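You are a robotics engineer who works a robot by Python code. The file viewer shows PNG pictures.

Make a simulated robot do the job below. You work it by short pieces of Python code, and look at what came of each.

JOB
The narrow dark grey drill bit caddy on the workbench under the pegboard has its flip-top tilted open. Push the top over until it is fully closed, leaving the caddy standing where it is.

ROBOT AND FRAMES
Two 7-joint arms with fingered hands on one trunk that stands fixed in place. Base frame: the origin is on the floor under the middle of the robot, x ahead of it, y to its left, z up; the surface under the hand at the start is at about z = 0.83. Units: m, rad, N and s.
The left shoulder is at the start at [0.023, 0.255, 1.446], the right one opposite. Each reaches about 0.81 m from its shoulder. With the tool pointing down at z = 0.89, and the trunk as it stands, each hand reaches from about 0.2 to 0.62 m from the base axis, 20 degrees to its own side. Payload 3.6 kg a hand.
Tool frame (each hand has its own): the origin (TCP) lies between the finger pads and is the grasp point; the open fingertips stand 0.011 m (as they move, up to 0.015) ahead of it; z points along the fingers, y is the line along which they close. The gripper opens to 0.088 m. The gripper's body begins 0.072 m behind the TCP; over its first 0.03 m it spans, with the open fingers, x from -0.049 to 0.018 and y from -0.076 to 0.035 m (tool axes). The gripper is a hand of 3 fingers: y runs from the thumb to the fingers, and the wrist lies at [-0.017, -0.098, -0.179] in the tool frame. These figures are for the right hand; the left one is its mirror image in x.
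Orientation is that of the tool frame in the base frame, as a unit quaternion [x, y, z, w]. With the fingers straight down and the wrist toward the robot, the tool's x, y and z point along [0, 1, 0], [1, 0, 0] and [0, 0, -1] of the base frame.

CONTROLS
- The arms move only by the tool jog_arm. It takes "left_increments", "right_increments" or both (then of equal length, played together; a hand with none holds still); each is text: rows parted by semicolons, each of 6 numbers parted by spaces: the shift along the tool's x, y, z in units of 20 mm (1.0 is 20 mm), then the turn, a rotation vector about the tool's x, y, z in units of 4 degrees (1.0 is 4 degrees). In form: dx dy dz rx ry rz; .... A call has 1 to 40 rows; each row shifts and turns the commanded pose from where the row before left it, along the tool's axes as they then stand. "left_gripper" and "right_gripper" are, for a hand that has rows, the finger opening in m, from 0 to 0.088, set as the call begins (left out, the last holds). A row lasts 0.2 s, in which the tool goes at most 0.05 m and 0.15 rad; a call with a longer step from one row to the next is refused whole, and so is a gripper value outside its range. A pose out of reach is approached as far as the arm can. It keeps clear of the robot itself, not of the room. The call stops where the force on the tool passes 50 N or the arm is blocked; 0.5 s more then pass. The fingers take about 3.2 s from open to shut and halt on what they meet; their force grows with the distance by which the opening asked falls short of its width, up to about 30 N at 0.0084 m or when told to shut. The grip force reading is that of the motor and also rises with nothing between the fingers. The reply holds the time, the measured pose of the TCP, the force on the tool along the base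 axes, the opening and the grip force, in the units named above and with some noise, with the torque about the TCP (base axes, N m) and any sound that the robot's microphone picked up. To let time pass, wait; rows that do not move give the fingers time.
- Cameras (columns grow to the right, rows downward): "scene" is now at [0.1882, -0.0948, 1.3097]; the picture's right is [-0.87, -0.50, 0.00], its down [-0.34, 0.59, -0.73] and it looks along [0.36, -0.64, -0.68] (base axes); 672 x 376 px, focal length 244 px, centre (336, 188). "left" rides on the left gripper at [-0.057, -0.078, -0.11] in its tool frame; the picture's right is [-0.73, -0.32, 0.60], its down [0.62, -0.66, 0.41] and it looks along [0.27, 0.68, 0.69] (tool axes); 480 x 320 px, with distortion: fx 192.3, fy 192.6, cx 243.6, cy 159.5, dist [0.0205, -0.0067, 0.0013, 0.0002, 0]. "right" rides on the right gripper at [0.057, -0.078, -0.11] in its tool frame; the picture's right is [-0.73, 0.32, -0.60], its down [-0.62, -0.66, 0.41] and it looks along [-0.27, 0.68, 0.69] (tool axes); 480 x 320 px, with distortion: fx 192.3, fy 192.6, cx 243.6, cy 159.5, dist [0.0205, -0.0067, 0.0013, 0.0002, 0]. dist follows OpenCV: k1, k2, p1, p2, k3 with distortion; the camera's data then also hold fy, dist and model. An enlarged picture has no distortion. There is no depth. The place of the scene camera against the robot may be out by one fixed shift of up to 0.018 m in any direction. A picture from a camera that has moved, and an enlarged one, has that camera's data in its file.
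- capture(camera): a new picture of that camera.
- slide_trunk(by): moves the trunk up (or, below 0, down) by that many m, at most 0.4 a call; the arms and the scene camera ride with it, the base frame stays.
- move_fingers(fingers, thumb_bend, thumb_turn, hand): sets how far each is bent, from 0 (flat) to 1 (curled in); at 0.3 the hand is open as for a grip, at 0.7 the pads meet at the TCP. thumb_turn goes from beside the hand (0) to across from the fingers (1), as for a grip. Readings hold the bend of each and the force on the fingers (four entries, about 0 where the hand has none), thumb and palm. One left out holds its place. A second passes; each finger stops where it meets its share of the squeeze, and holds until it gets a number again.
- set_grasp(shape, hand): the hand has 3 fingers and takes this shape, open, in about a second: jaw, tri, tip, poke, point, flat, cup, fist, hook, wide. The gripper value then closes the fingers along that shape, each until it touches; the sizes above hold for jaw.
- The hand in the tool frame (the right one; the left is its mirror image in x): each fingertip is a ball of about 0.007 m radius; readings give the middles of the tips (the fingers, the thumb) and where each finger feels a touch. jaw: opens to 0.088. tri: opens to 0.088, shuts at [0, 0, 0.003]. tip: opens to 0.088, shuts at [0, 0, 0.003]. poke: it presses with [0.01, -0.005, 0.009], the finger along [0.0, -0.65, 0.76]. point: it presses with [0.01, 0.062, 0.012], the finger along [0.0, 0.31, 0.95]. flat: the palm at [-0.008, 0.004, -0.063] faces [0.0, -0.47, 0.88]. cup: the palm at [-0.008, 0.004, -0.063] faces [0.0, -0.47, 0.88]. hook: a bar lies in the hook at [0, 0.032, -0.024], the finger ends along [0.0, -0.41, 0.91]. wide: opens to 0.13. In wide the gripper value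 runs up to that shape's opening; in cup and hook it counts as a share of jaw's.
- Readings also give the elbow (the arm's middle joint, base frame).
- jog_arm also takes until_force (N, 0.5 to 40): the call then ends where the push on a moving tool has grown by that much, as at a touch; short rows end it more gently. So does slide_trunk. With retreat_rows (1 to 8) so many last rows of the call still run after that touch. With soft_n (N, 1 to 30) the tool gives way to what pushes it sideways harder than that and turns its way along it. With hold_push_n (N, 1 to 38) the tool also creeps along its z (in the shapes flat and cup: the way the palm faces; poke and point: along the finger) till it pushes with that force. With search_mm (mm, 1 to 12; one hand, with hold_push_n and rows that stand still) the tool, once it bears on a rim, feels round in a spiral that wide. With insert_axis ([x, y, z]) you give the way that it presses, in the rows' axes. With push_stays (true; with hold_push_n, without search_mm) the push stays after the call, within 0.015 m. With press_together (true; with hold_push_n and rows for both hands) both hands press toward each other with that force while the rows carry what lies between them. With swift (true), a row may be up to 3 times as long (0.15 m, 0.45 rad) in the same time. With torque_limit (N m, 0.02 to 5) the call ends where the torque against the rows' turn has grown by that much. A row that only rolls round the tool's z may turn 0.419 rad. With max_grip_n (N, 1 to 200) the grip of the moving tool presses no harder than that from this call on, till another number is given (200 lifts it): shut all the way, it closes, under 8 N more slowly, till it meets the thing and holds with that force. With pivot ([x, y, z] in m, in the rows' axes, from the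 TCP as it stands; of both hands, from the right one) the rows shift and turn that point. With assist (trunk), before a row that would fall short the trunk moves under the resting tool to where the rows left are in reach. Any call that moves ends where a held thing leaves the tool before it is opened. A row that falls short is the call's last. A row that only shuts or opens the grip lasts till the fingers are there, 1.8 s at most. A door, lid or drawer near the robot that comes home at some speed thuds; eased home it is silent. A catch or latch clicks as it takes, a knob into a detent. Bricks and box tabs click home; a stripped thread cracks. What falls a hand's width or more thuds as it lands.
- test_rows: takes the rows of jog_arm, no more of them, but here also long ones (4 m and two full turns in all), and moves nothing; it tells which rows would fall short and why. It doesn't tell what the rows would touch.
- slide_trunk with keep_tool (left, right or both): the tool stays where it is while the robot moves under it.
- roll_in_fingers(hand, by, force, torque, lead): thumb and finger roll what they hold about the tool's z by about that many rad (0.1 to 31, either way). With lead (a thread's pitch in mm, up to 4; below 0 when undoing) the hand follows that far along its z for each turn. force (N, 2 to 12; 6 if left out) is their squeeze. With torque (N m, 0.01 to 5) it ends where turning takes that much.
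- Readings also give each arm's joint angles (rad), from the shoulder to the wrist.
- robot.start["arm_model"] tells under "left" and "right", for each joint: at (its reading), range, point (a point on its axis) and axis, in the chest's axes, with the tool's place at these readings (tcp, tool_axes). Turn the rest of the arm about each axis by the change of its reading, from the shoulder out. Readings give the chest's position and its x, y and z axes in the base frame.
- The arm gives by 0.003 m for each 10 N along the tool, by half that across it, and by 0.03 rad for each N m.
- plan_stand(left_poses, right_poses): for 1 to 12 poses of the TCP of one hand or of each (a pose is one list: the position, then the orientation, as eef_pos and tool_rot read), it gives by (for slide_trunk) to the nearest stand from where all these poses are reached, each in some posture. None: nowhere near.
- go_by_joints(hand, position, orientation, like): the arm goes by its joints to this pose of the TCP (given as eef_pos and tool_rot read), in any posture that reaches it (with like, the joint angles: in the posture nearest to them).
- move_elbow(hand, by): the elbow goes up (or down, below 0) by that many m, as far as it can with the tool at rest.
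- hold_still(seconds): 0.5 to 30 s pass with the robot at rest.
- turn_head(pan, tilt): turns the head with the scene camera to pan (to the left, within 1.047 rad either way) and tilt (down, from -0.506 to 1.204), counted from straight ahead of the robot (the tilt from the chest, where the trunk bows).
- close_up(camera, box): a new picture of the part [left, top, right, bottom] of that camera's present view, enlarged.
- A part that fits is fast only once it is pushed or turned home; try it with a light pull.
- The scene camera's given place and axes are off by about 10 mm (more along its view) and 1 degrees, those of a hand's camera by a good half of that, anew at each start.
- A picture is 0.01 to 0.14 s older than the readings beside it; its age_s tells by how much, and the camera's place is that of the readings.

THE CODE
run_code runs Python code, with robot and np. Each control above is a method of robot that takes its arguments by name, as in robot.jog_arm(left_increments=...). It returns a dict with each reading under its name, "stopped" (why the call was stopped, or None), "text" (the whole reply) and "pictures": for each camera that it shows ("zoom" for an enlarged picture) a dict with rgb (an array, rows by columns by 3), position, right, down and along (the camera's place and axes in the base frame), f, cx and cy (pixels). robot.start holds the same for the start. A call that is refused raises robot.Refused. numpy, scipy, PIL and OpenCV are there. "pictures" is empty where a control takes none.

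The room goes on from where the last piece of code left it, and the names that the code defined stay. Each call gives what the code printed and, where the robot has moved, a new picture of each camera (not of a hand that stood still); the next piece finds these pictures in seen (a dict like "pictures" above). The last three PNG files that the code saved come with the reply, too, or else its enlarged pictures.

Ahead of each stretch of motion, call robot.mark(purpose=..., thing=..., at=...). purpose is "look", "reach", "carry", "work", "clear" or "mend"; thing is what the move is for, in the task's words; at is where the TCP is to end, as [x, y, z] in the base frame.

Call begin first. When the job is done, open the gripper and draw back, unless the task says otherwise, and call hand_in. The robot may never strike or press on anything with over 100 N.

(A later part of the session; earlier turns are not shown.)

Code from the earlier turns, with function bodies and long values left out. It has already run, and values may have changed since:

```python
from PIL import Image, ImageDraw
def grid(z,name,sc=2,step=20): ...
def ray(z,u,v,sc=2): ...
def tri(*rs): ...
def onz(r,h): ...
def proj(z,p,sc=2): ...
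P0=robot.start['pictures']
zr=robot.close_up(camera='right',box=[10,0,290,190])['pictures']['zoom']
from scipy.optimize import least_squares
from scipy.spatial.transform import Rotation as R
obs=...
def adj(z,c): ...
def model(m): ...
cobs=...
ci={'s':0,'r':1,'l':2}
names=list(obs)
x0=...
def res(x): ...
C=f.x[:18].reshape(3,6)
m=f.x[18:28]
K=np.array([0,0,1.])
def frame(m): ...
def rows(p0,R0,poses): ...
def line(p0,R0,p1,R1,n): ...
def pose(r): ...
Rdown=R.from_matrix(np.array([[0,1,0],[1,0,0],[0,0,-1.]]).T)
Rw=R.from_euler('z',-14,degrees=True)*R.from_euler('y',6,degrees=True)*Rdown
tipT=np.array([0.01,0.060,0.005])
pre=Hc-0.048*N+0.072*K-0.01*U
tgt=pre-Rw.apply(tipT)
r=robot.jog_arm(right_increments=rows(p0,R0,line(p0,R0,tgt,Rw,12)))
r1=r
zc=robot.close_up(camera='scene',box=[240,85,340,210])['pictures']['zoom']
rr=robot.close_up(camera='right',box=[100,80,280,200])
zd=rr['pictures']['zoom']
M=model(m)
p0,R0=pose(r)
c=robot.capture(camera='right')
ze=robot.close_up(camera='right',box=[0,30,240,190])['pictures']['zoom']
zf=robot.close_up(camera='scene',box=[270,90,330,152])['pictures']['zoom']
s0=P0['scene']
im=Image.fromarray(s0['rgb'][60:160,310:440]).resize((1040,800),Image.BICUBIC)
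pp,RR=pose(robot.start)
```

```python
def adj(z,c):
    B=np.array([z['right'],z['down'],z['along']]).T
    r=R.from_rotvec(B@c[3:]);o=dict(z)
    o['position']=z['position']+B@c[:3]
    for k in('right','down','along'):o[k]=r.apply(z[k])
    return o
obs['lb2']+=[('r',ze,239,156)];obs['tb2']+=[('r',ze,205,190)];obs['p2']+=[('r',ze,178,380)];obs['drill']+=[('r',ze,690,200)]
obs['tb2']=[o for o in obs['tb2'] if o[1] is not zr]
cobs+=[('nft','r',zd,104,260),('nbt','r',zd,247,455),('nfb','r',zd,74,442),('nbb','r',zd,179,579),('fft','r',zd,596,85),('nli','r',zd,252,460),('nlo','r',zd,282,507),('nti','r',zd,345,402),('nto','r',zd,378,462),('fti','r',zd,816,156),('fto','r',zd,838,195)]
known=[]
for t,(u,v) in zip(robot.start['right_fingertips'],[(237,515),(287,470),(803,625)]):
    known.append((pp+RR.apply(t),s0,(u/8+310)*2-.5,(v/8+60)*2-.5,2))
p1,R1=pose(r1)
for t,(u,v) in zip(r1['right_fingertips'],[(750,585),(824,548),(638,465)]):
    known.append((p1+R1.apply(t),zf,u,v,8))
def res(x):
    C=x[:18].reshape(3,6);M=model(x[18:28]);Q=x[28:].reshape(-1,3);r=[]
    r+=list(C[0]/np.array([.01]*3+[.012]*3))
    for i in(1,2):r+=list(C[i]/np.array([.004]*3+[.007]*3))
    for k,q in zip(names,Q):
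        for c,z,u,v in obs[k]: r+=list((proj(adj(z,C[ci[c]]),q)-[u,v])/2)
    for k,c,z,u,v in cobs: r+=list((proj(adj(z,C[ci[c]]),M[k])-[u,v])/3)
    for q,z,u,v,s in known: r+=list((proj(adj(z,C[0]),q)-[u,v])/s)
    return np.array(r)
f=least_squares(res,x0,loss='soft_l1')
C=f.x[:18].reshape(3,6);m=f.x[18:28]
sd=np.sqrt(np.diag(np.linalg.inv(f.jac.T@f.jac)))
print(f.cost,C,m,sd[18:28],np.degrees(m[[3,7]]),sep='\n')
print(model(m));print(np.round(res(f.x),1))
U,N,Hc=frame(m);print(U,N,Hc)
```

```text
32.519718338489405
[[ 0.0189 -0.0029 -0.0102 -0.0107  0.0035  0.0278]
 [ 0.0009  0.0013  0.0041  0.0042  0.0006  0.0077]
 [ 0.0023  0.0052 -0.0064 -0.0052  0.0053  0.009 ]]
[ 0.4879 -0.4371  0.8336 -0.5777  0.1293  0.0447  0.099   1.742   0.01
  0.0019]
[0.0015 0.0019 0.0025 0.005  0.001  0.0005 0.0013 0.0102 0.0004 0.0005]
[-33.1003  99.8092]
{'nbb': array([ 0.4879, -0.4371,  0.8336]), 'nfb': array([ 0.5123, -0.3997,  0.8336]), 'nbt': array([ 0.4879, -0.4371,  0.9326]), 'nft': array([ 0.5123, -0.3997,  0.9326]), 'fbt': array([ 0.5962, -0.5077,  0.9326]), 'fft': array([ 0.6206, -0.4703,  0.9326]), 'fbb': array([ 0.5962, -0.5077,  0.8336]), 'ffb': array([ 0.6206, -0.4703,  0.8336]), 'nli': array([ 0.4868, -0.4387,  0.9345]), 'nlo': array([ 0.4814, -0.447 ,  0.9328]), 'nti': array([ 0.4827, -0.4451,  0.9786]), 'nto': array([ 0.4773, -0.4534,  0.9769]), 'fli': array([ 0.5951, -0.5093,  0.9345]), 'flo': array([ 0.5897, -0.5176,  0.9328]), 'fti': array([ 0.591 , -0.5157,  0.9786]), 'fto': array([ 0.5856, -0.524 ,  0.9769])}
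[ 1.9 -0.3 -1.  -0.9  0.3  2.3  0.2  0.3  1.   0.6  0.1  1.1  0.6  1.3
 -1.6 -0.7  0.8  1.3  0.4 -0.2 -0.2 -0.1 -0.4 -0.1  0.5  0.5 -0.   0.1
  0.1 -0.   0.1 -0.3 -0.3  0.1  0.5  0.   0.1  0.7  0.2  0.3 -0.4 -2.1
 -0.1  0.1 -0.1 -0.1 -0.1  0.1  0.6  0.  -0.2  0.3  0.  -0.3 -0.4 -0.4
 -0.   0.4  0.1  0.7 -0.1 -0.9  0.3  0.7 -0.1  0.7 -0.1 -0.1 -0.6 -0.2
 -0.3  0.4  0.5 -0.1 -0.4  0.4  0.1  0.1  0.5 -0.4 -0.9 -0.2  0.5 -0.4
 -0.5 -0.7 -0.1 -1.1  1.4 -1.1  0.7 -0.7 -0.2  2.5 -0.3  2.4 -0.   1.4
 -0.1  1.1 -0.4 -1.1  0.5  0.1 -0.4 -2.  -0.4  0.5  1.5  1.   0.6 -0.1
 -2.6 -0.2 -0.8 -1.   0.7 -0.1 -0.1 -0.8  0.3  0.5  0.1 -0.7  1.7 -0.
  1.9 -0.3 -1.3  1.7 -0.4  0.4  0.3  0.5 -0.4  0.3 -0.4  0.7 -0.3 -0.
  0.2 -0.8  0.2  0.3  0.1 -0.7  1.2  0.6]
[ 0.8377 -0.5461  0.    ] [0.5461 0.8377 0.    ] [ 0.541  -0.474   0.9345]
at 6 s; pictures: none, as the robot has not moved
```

```python
tipT=np.array(r1['right_fingertips'][0])
Rw=R.from_euler('z',-30,degrees=True)*R.from_euler('y',-6,degrees=True)*Rdown
def arc(th,a=None,b=0.018):
    if a is None:a=0.029+0.010*th/100
    t=np.radians(th)
    return Hc+a*(np.cos(t)*N+np.sin(t)*K)+b*(-np.sin(t)*N+np.cos(t)*K)
def tcp(q):return q-Rw.apply(tipT)
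p0,R0=pose(r1)
tgt=tcp(arc(100)-0.008*N)
ps=line(p0,R0,tgt,Rw,8)
t=robot.test_rows(right_increments=rows(p0,R0,ps+[(tcp(arc(a)),Rw) for a in range(100,-1,-10)]))['text'];print(t)
if 'every row is in reach' in t:
    robot.mark(purpose='reach',thing='flip-top of the drill bit caddy',at=tgt.tolist())
    r=robot.jog_arm(right_increments=rows(p0,R0,ps))
    def show(r):print('\n'.join(l for l in r['text'].split('\n') if not l.startswith(('left','chest a','head','trunk'))))
    show(r);print(tgt)
    def look():
        a=robot.close_up(camera='scene',box=[240,110,320,212])['pictures']['zoom']
        b=robot.close_up(camera='right',box=[20,40,320,240])['pictures']['zoom']
        M=model(m)
        for z,c,nm in((a,C[0],'a.png'),(b,C[1],'b.png')):
            grid(z,nm);im=Image.open(nm);d=ImageDraw.Draw(im)
            for k,v in M.items():
                x,y=proj(adj(z,c),v);d.ellipse([x-3,y-3,x+3,y+3],outline=(0,255,0) if k[1] in 'fb' else (255,0,0))
            im.save(nm)
        return a,b
    L0=look()
```

```text
every row is in reach
right fingertips at the last pose, as now bent (base frame): [[0.556, -0.451, 0.953], [0.546, -0.468, 0.953], [0.568, -0.445, 0.98]]
time: 8.5
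right_eef_pos: [0.5098, -0.506, 0.975]
right_tool_rot: [0.864, 0.5, 0.023, 0.047]
right_contact_force: [-0.3, -1.0, -0.1]
right_moment: [0.0, -0.01, 0.03]
right_opening: 0.0825
right_grip_force: 0.1
right_shape: point
right_bend: [0.67, 0.99, 0.6]
right_finger forces: [0.0, 0.1, 0.0, 0.0, 0.0, 0.0]
right_fingertips: [[0.0101, 0.0088, 0.0051], [-0.0104, 0.009, 0.0053], [0.0218, 0.0194, -0.0217]]
right_joint angles: [0.325, 0.745, -0.433, 1.23, 0.243, -0.775, 0.887]
right_elbow: [0.1212, -0.4574, 1.2277]
right joints allow a turn about the tool's z of: [1.571, -0.524]
chest position: [0.0063, -0.0013, 1.4448]
[ 0.5112 -0.5057  0.9743]
at 8 s; pictures: scene, right, a.png, b.png
```

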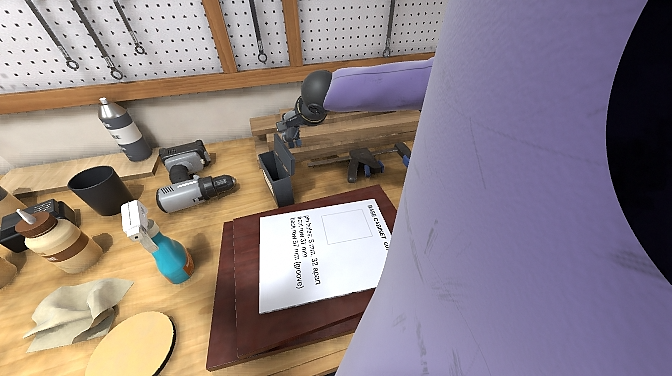

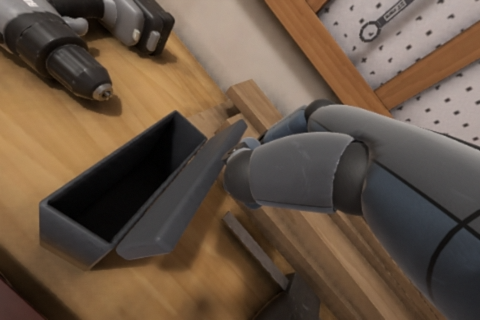

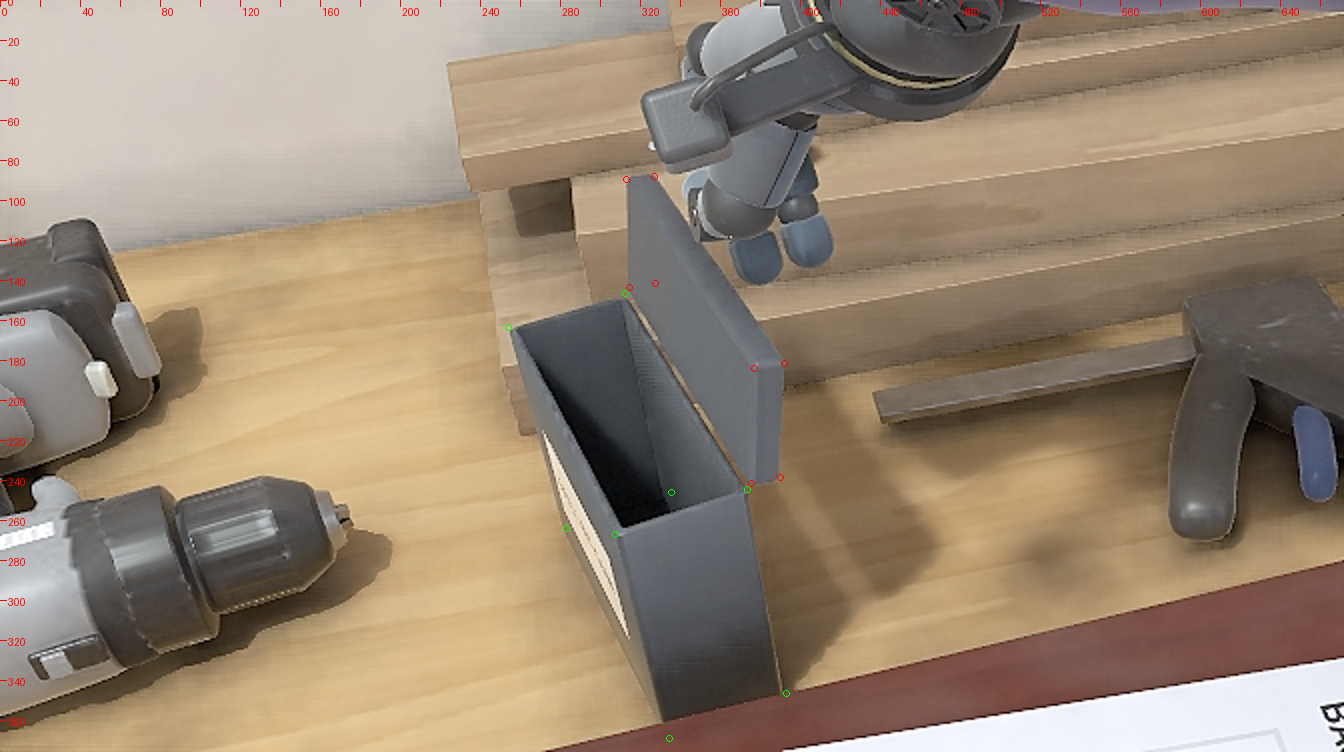

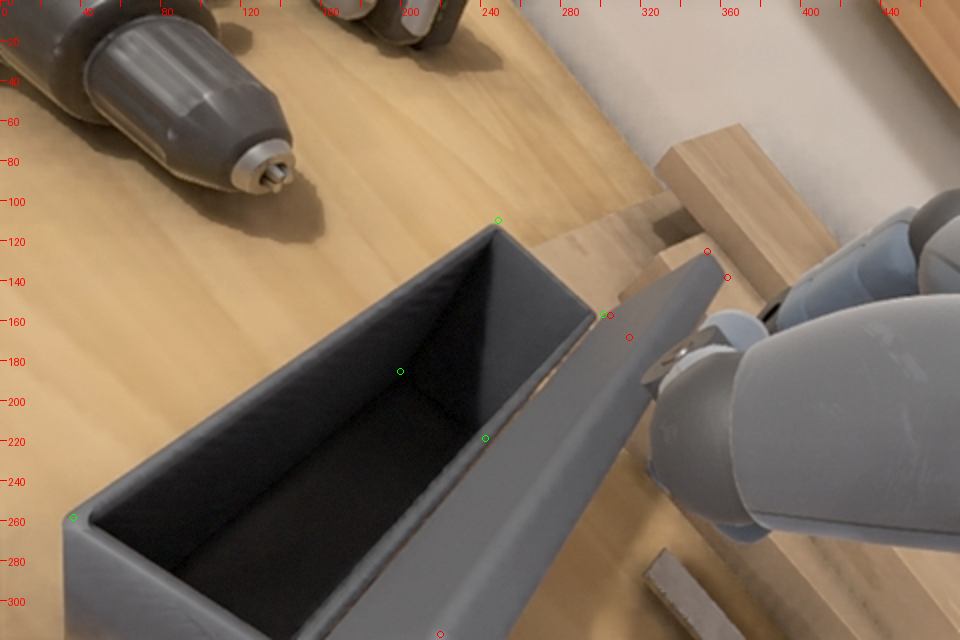

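```python
pc=tgt.copy()  # commanded pose
ps=[(tcp(arc(100)-0.005*N),Rw),(tcp(arc(100)-0.002*N),Rw)]+[(tcp(arc(a)),Rw) for a in np.linspace(100,76,8)]
robot.mark(purpose='work',thing='flip-top of the drill bit caddy',at=ps[-1][0].tolist())
r=robot.jog_arm(right_increments=rows(pc,Rw,ps),until_force=4)
pc=ps[-1][0];show(r);print(pc)
def look():
    a=robot.close_up(camera='scene',box=[240,110,320,212])['pictures']['zoom']
    b=robot.close_up(camera='right',box=[10,90,310,310])['pictures']['zoom']
    M=model(m)
    for z,c,nm in((a,C[0],'a.png'),(b,C[1],'b.png')):
        grid(z,nm);im=Image.open(nm);d=ImageDraw.Draw(im)
        for k,v in M.items():
            if k[1] in 'fb':
                x,y=proj(adj(z,c),v);d.ellipse([x-3,y-3,x+3,y+3],outline=(0,255,0))
        im.save(nm)
    return a,b
L1=look()
```

```text
time: 11.0
right_eef_pos: [0.5235, -0.486, 0.9794]
right_tool_rot: [0.864, 0.5, 0.023, 0.047]
right_contact_force: [0.0, 0.1, 0.2]
right_moment: [-0.01, -0.04, -0.02]
right_opening: 0.0825
right_grip_force: 0.1
right_shape: point
right_bend: [0.69, 1.0, 0.6]
right_finger forces: [0.0, 0.0, 0.1, 0.1, 0.0, 0.0]
right_fingertips: [[0.0099, 0.0069, 0.005], [-0.0104, 0.0068, 0.0047], [0.021, 0.018, -0.022]]
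right_joint angles: [0.36, 0.702, -0.443, 1.234, 0.206, -0.822, 0.897]
right_elbow: [0.1357, -0.4476, 1.2237]
right joints allow a turn about the tool's z of: [1.396, -0.524]
chest position: [0.0063, -0.0013, 1.4448]
[ 0.5243 -0.4856  0.9789]
at 11 s; pictures: scene, right, a.png, b.png
```

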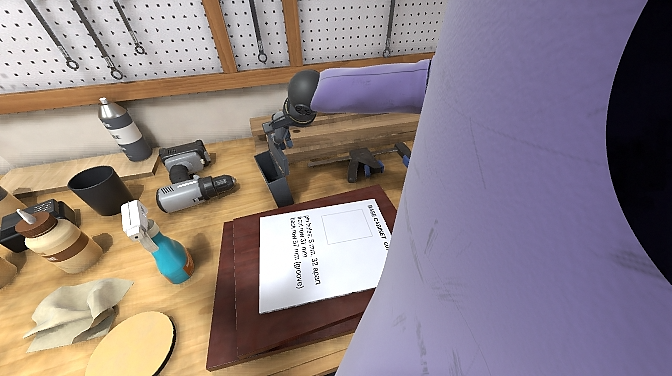

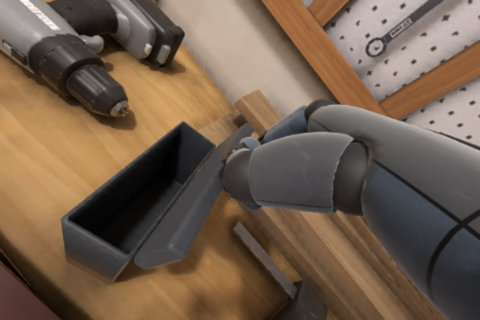

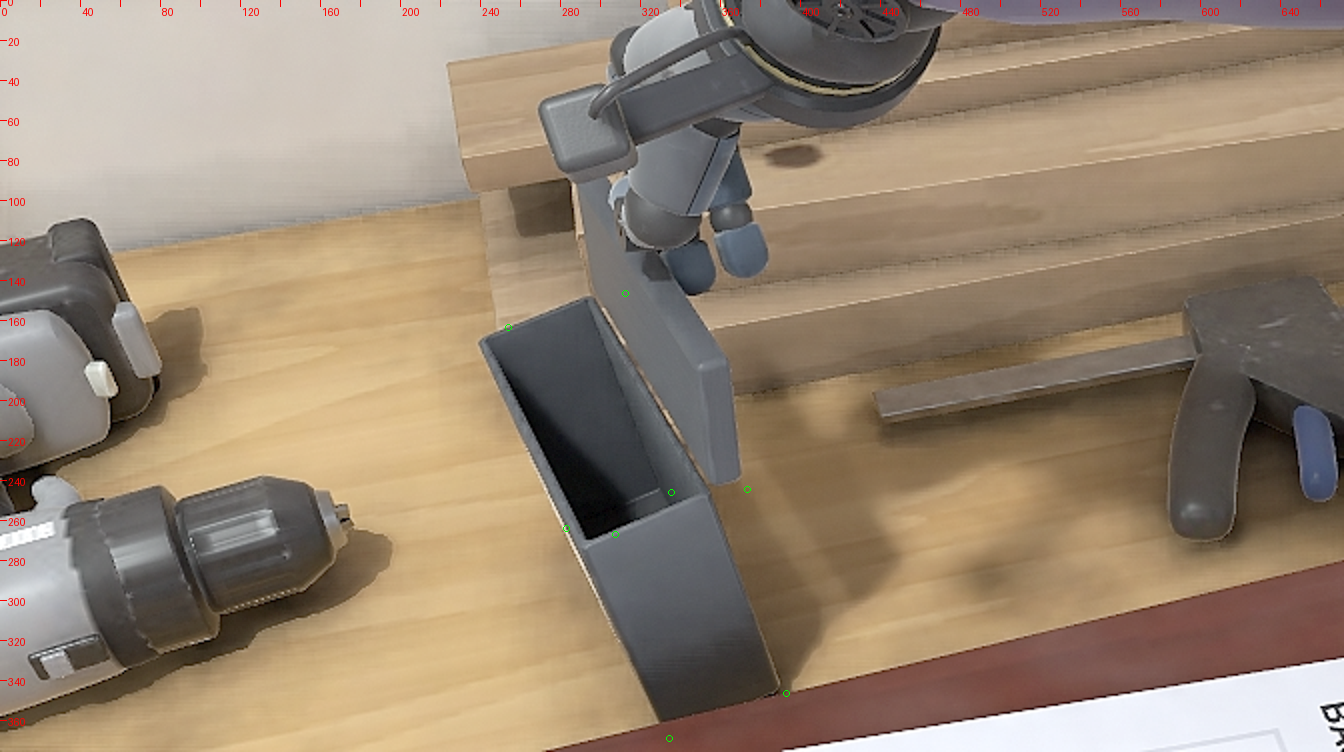

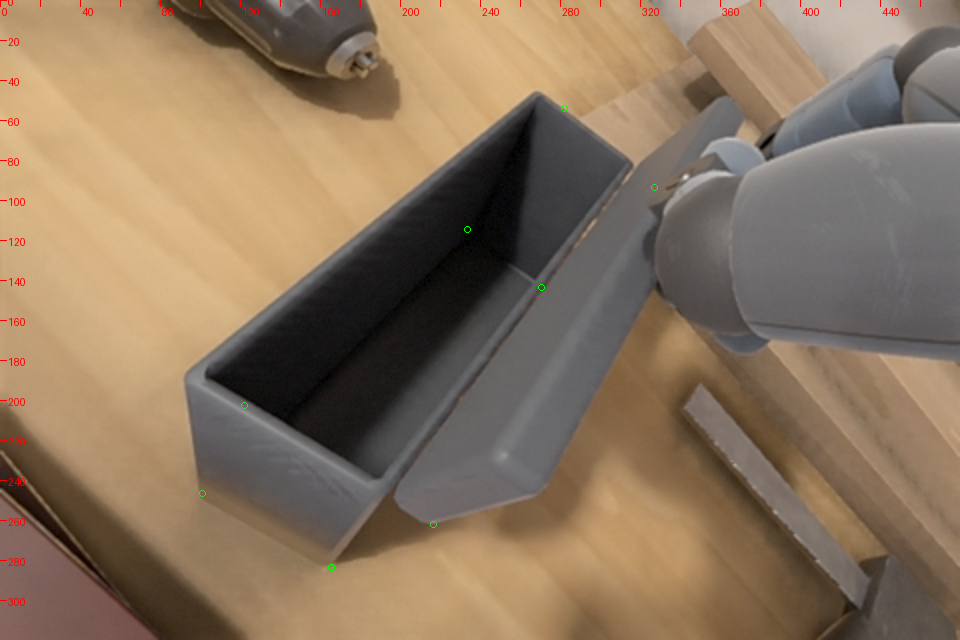

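```python
r2=r
def model2(m,d):
    # d: tilt, lid angle, shift u, shift n, yaw
    mm=m.copy();mm[7]=d[1];u,n,_=frame(m);mm[:3]+=d[2]*u+d[3]*n;mm[3]+=d[4]
    M=model(mm);u,n,_=frame(mm);o=M['nfb'] if d[0]>0 else M['nbb'];Q=R.from_rotvec(-u*d[0])
    return {k:o+Q.apply(v-o) for k,v in M.items()}
def fitstate(ob,d0):
    g=least_squares(lambda d:np.concatenate([(proj(adj(z,C[ci[c]]),model2(m,d)[k])-[u,v])/3 for k,c,z,u,v in ob]),d0,loss='soft_l1')
    print('tilt,lid',np.degrees(g.x[:2]),'shift',g.x[2:4],'yaw',np.degrees(g.x[4]),np.round(g.fun,1));return g.x
a,b=L1
ob1=[('nft','s',a,584,546),('nbt','s',a,708,490),('fft','s',a,478,341),('fbt','s',a,591,295),('nbb','s',a,781,690),('nli','s',a,712,486),('nlo','s',a,743,478),('nti','s',a,699,364),('nto','s',a,729,357),
('nft','r',b,184,376),('nbt','r',b,385,494),('fft','r',b,537,90),('fbt','r',b,633,163),('nbb','r',b,330,565),('nfb','r',b,200,497),('nli','r',b,392,498),('nlo','r',b,428,526),('nti','r',b,492,455),('nto','r',b,542,492),('fti','r',b,724,93),('fto','r',b,748,114)]
d=fitstate(ob1,[.1,1.74,0,0,0])
M2=model2(m,d);p,Rr=pose(r2);q=p+Rr.apply(r2['right_fingertips'][0])
loc=lambda q:np.array([(q-Hc)@U,(q-Hc)@N,(q-Hc)@K])
print('tip',loc(q),'outer top',loc((M2['nto']+M2['fto'])/2),'inner top',loc((M2['nti']+M2['fti'])/2))
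for name,zd_ in [('slant',[.55,-.7,-.45]),('level',[.6,-.8,0])]:
    z_=np.array(zd_)/np.linalg.norm(zd_);x_=np.cross(K,z_);x_/=np.linalg.norm(x_);y_=np.cross(z_,x_)
    ql=R.from_matrix(np.array([x_,y_,z_]).T).as_quat()
    try:print(name,robot.plan_stand(left_poses=[list(map(float,np.r_[Hc+0.058*N-0.02*K-0.02*U,ql]))])['text'])
    except Exception as e:print(e)
```

```text
tilt,lid [ 6.9546 99.9995] shift [-0.0011  0.0004] yaw -0.15024799041951548 [-1.4  1.4  0.5  1.  -0.3 -0.2  0.4 -0.5  1.  -1.2  0.5  0.1 -0.  -0.1
 -0.4  3.2 -0.   2.8 -1.3 -0.6  0.2  0.1 -0.  -0.7  1.1 -0.4  0.3  1.3
 -0.6 -0.5  1.3 -0.4  2.7 -0.8  0.1  0.5 -0.1 -0.  -0.2  0.6 -1.4  0.9]
tip [-0.0013 -0.0093  0.0405] outer top [-0.0011  0.0004  0.049 ] inner top [-0.0011  0.0104  0.0495]
slant by: None
level by: None
at 11 s; pictures: scene
```

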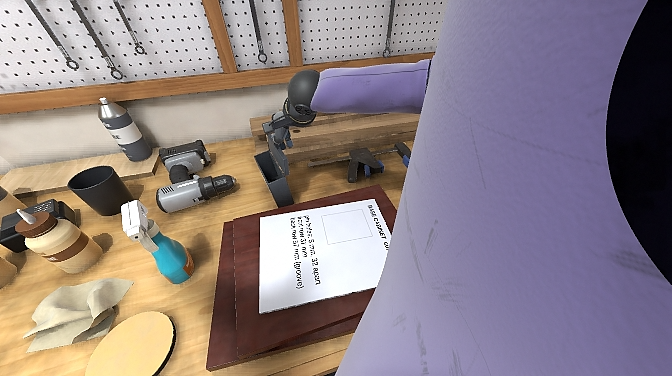

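```python
W_=lambda n,k,u=0:tcp(Hc+n*N+k*K+u*U)
print(loc(pc+Rw.apply(tipT)))
pts=[(-0.0105,0.040),(-0.0135,0.040),(-0.017,0.040),(-0.020,0.040),(-0.0228,0.040),(-0.025,0.040),(-0.027,0.0405),(-0.0285,0.043),(-0.0285,0.048),(-0.025,0.0535),(-0.019,0.056),(-0.013,0.056),(-0.010,0.055)]
ps=[(W_(*p),Rw) for p in pts]
robot.mark(purpose='mend',thing='drill bit caddy',at=ps[-1][0].tolist())
r=robot.jog_arm(right_increments=rows(pc,Rw,ps))
pc=ps[-1][0];show(r)
def tiploc(r):
    p,Rr=pose(r);return [loc(p+Rr.apply(t)) for t in r['right_fingertips']]
print(tiploc(r))
L2=look()
```

```text
[ 0.     -0.0086  0.0399]
time: 14.1
right_eef_pos: [0.523, -0.4868, 0.9945]
right_tool_rot: [0.864, 0.5, 0.023, 0.047]
right_contact_force: [-0.3, 0.1, -0.5]
right_moment: [-0.03, -0.02, 0.01]
right_opening: 0.0825
right_grip_force: 0.1
right_shape: point
right_bend: [0.69, 1.0, 0.61]
right_finger forces: [0.0, 0.0, 0.1, 0.1, 0.1, 0.1]
right_fingertips: [[0.0099, 0.0069, 0.005], [-0.0104, 0.0068, 0.0047], [0.021, 0.018, -0.022]]
right_joint angles: [0.36, 0.74, -0.452, 1.292, 0.232, -0.86, 0.908]
right_elbow: [0.1323, -0.4538, 1.2277]
right joints allow a turn about the tool's z of: [1.571, -0.524]
chest position: [0.0063, -0.0013, 1.445]
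[array([-0.0013, -0.0102,  0.0556]), array([-0.0003, -0.0305,  0.0561]), array([0.0063, 0.0015, 0.0836])]
at 14 s; pictures: scene, right, a.png, b.png
```

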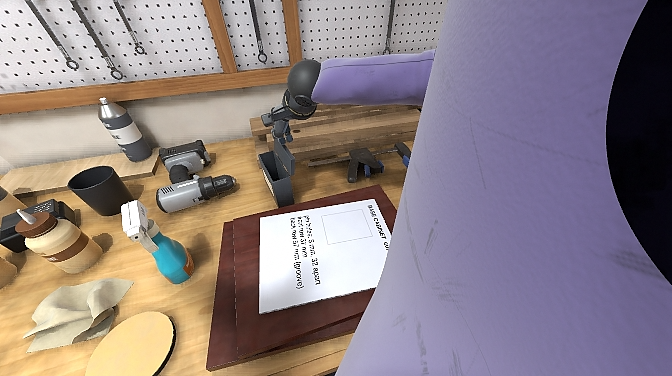

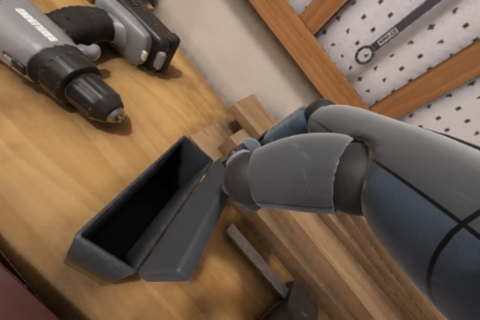

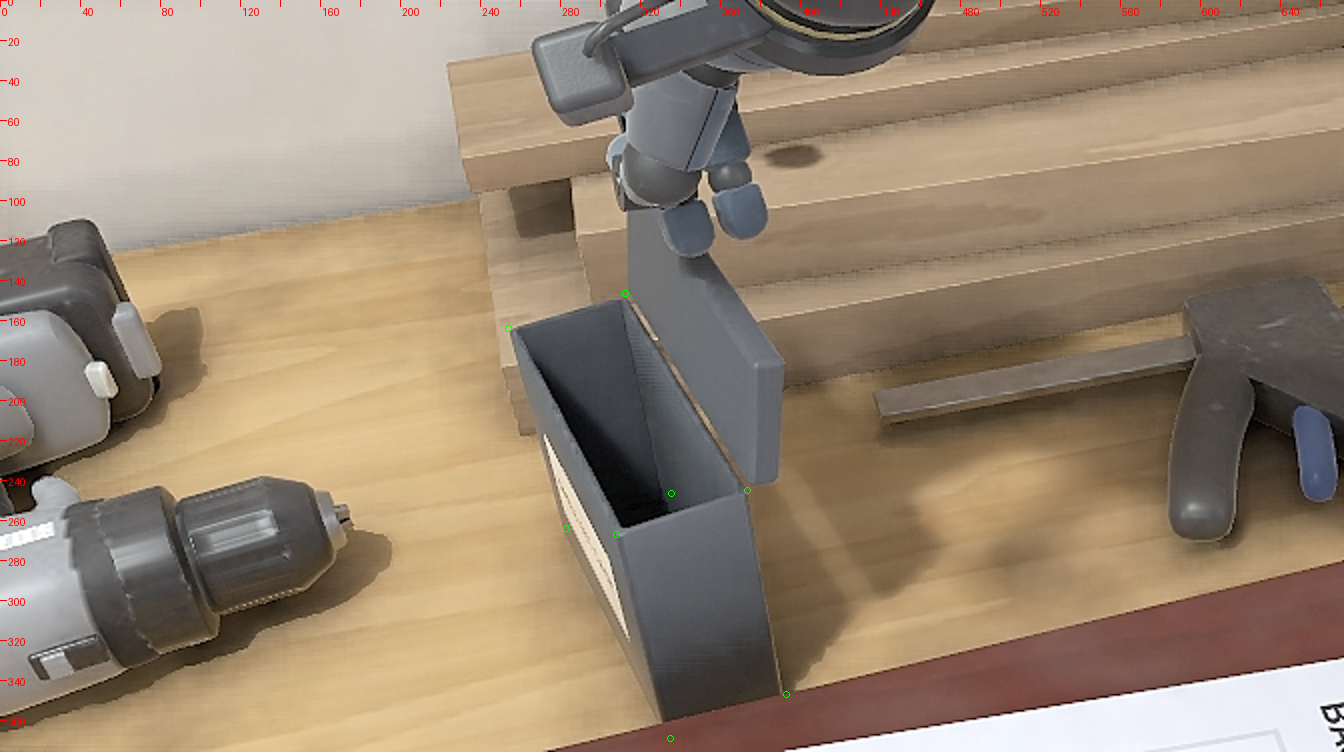

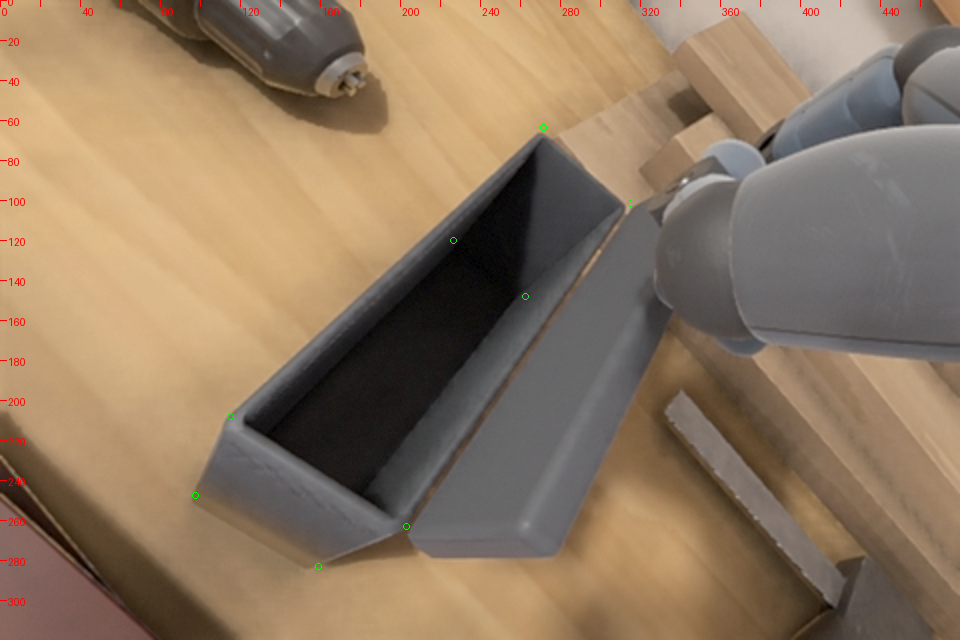

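```python
def tight(r,nm='c.png',d=None):
    z=robot.close_up(camera='scene',box=[258,122,305,184])['pictures']['zoom']
    grid(z,nm);im=Image.open(nm);dr=ImageDraw.Draw(im);za_=adj(z,C[0])
    M=model(m) if d is None else model2(m,d);p,Rr=pose(r)
    for q in [M['nti'],M['nto'],(M['nti']+M['fti'])/2,(M['nto']+M['fto'])/2,M['nft'],M['nbt'],M['fft'],M['fbt']]:
        x,y=proj(za_,q);dr.ellipse([x-3,y-3,x+3,y+3],outline=(0,255,0))
    for t in r['right_fingertips'][:2]:
        q=p+Rr.apply(t);x,y=proj(za_,q);rad=0.007*z['f']*2/((q-za_['position'])@za_['along'])
        dr.ellipse([x-rad,y-rad,x+rad,y+rad],outline=(255,0,0))
    im.save(nm);return z
T2=tight(r)
```

```text
at 14 s; pictures: c.png
```

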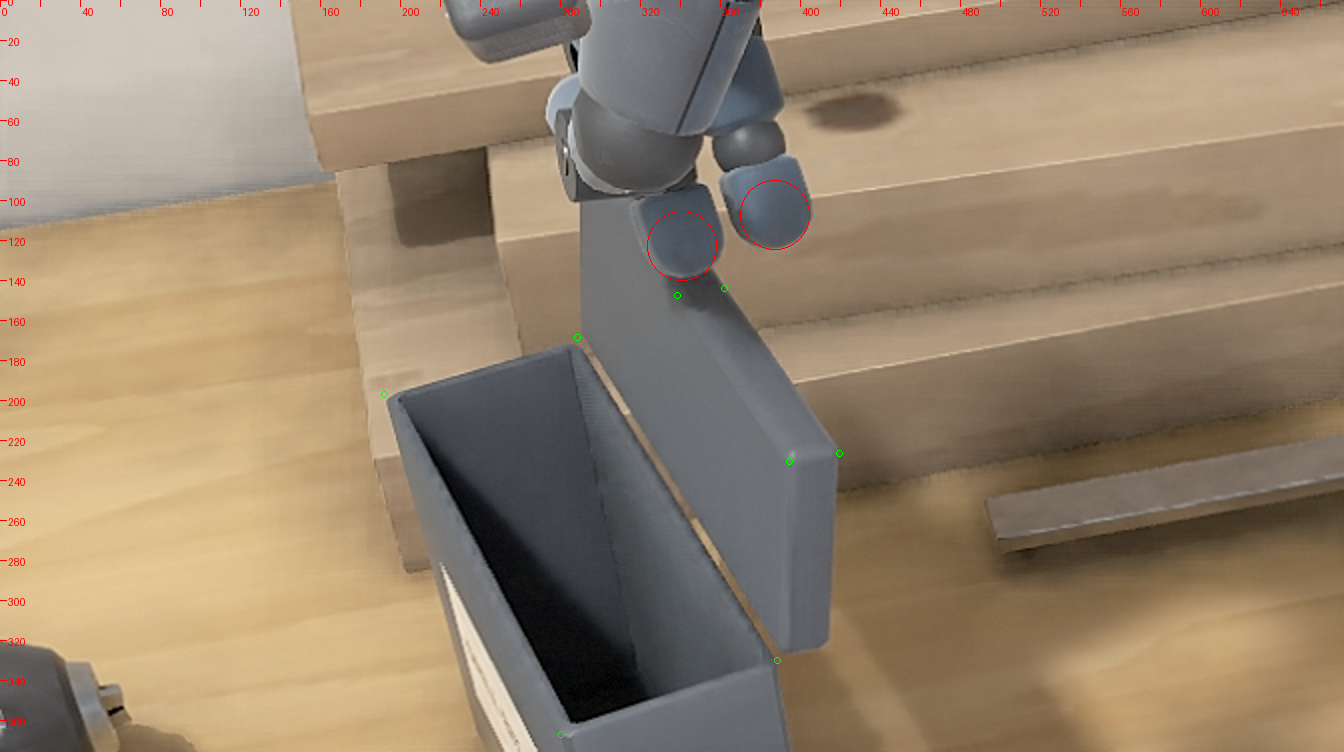

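```python
ps=[(W_(-0.0103,k),Rw) for k in [0.054,0.053,0.052]+list(np.arange(0.0515,0.0455,-0.0005))]
robot.mark(purpose='work',thing='flip-top of the drill bit caddy',at=W_(-0.0103,0.049).tolist())
r=robot.jog_arm(right_increments=rows(pc,Rw,ps),until_force=3)
show(r);print(tiploc(r))
L3=look();T3=tight(r)
```

```text
time: 16.2
right_eef_pos: [0.5237, -0.488, 0.991]
right_tool_rot: [0.864, 0.5, 0.023, 0.047]
right_contact_force: [0.2, -0.1, 0.0]
right_moment: [-0.03, -0.02, 0.03]
right_opening: 0.0825
right_grip_force: 0.1
right_shape: point
right_bend: [0.61, 0.99, 0.62]
right_finger forces: [0.6, 0.0, 0.0, 0.0, 0.0, 0.1]
right_fingertips: [[0.0097, 0.0164, 0.0067], [-0.0107, 0.0148, 0.0072], [0.0196, 0.02, -0.0228]]
right_touch: [[0.0098, 0.0175, 0.0147], -, -]
right_joint angles: [0.361, 0.733, -0.454, 1.278, 0.229, -0.85, 0.906]
right_elbow: [0.1318, -0.4543, 1.2285]
right joints allow a turn about the tool's z of: [1.571, -0.524]
chest position: [0.0062, -0.0012, 1.445]
stopped in row 8 (right hand): the force on the tool changed by as much as was asked; the commanded pose now lies on the row's line, as far along as the tool got
[array([ 0.0096, -0.0105,  0.0514]), array([ 0.0092, -0.031 ,  0.0509]), array([ 0.0095, -0.0004,  0.0811])]
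at 16 s; pictures: scene, right, a.png, b.png, c.png
```

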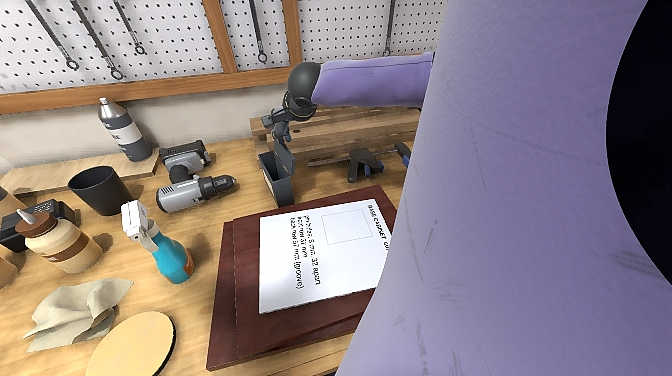

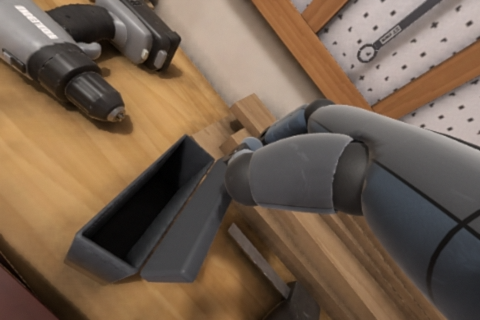

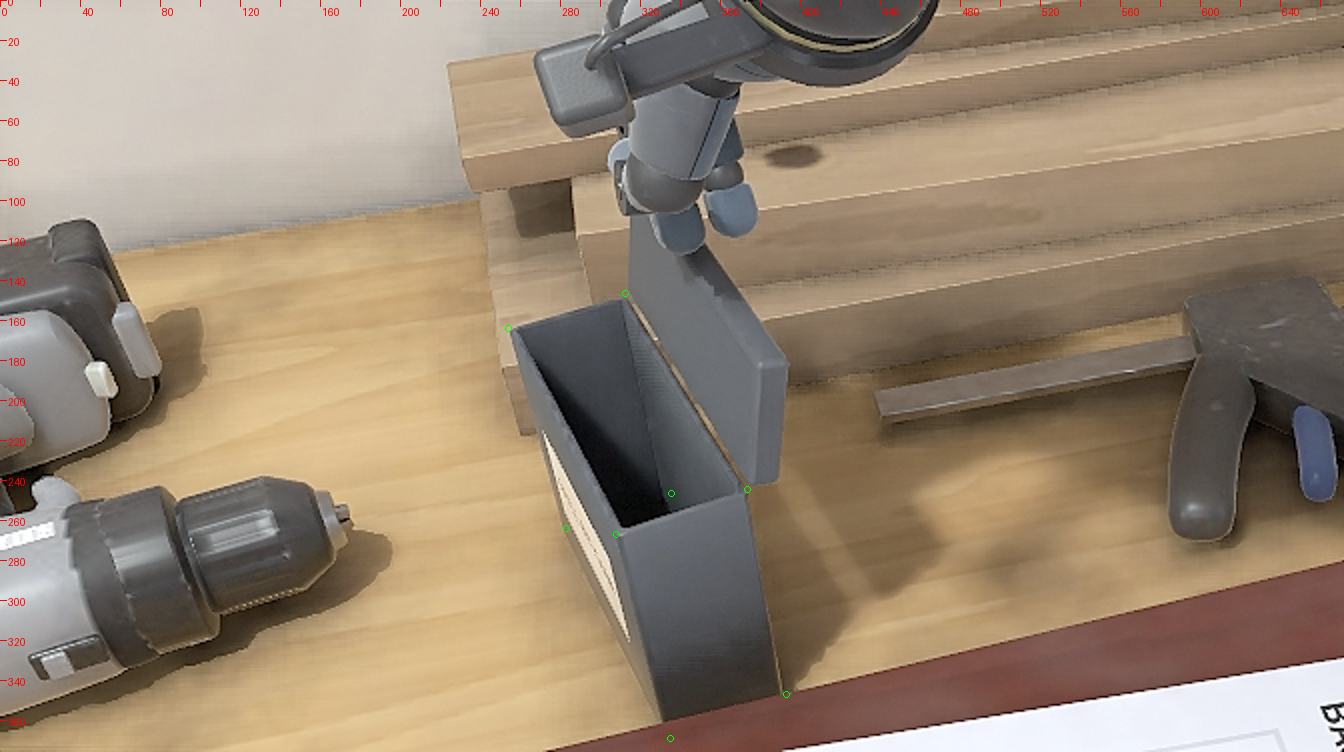

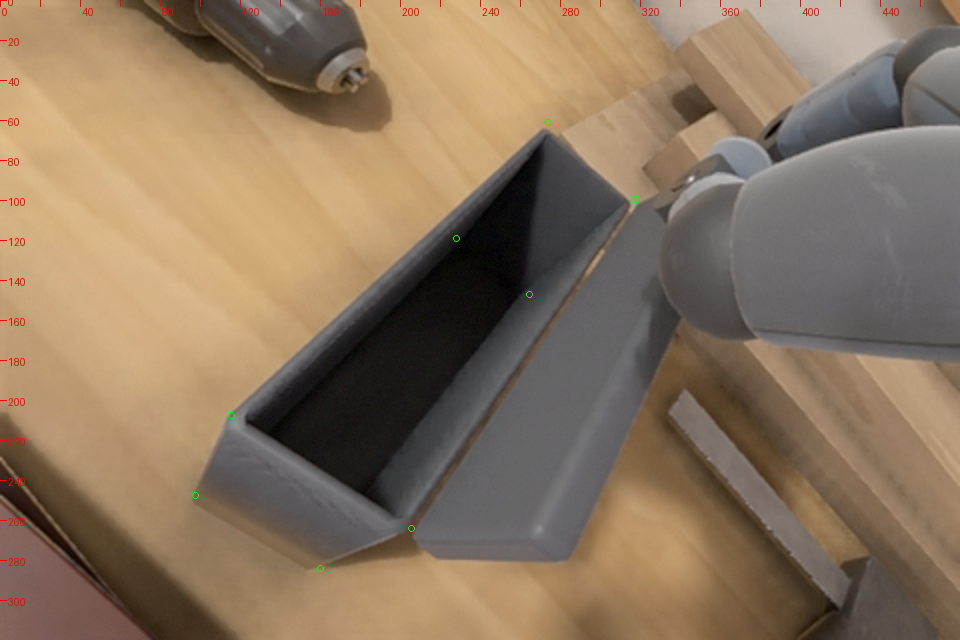

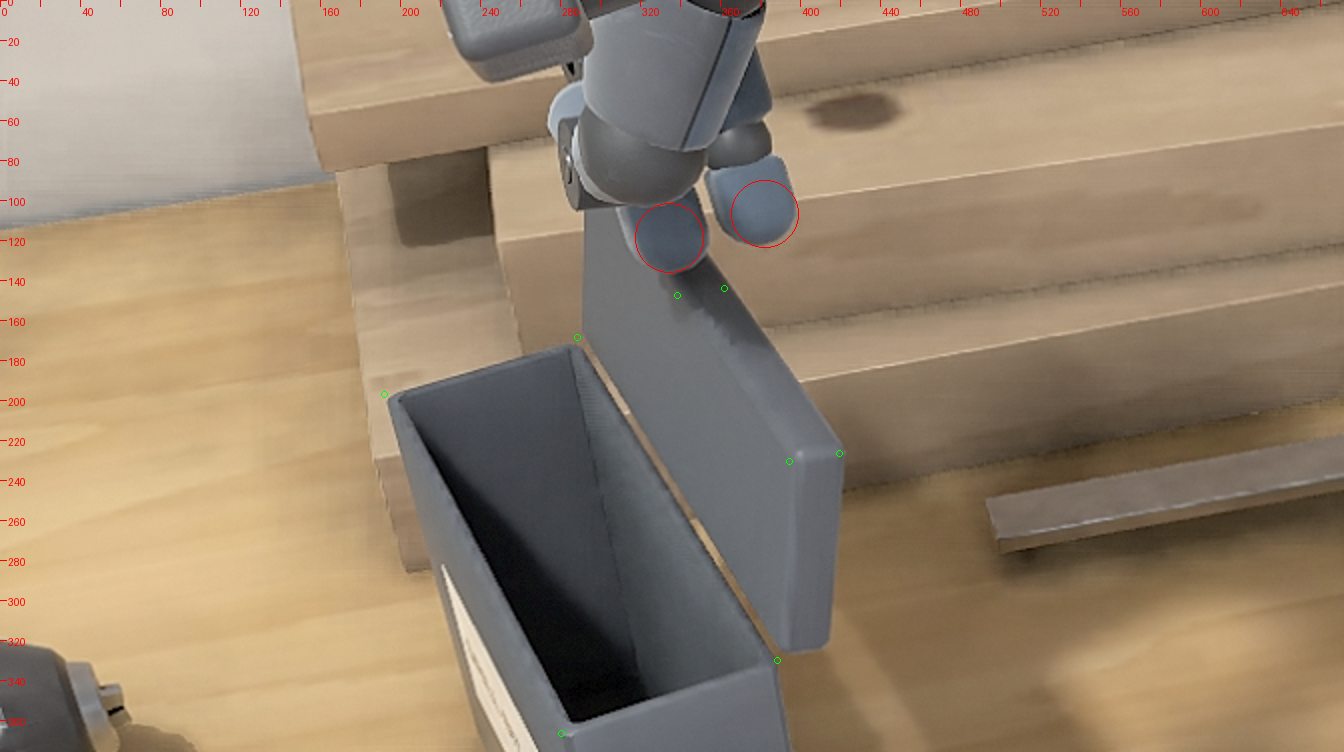

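```python
def rel(dl):
    return '; '.join(' '.join('%.4f'%v for v in np.r_[Rw.inv().apply(dn*N+dk*K)/0.02,0,0,0]) for dn,dk in dl)
def cen(th):
    t=np.radians(th);b=0.0005+0.007*np.radians(102-th)
    return np.array([0.0517*np.cos(t)-b*np.sin(t),0.0517*np.sin(t)+b*np.cos(t)])
ths=np.linspace(102,88,8)
dl=[(0.0001,-0.0006),(0.0003,-0.0006)]+[tuple(cen(b_)-cen(a_)) for a_,b_ in zip(ths[:-1],ths[1:])]
tot=np.sum(dl,0);p,_=pose(r)
robot.mark(purpose='work',thing='flip-top of the drill bit caddy',at=(p+tot[0]*N+tot[1]*K).tolist())
r=robot.jog_arm(right_increments=rel(dl),until_force=12)
show(r);print(tot,tiploc(r))
L4=look();T4=tight(r)
```

```text
time: 19.2
right_eef_pos: [0.5293, -0.4789, 0.9919]
right_tool_rot: [0.864, 0.5, 0.023, 0.047]
right_contact_force: [-0.1, 0.4, -0.7]
right_moment: [0.01, -0.01, 0.02]
right_opening: 0.0825
right_grip_force: 0.1
right_shape: point
right_bend: [0.67, 1.0, 0.55]
right_finger forces: [0.0, 0.0, 0.0, 0.1, 0.1, 0.1]
right_fingertips: [[0.0103, 0.0088, 0.0054], [-0.0098, 0.0089, 0.0051], [0.0212, 0.0186, -0.0194]]
right_joint angles: [0.379, 0.71, -0.459, 1.269, 0.211, -0.864, 0.909]
right_elbow: [0.1356, -0.4483, 1.225]
right joints allow a turn about the tool's z of: [1.571, -0.524]
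chest position: [0.0063, -0.0013, 1.445]
[0.0112 0.0001] [array([0.0016, 0.0003, 0.0528]), array([ 0.0028, -0.0197,  0.0533]), array([0.0081, 0.0118, 0.0784])]
at 19 s; pictures: scene, right, a.png, b.png, c.png
```

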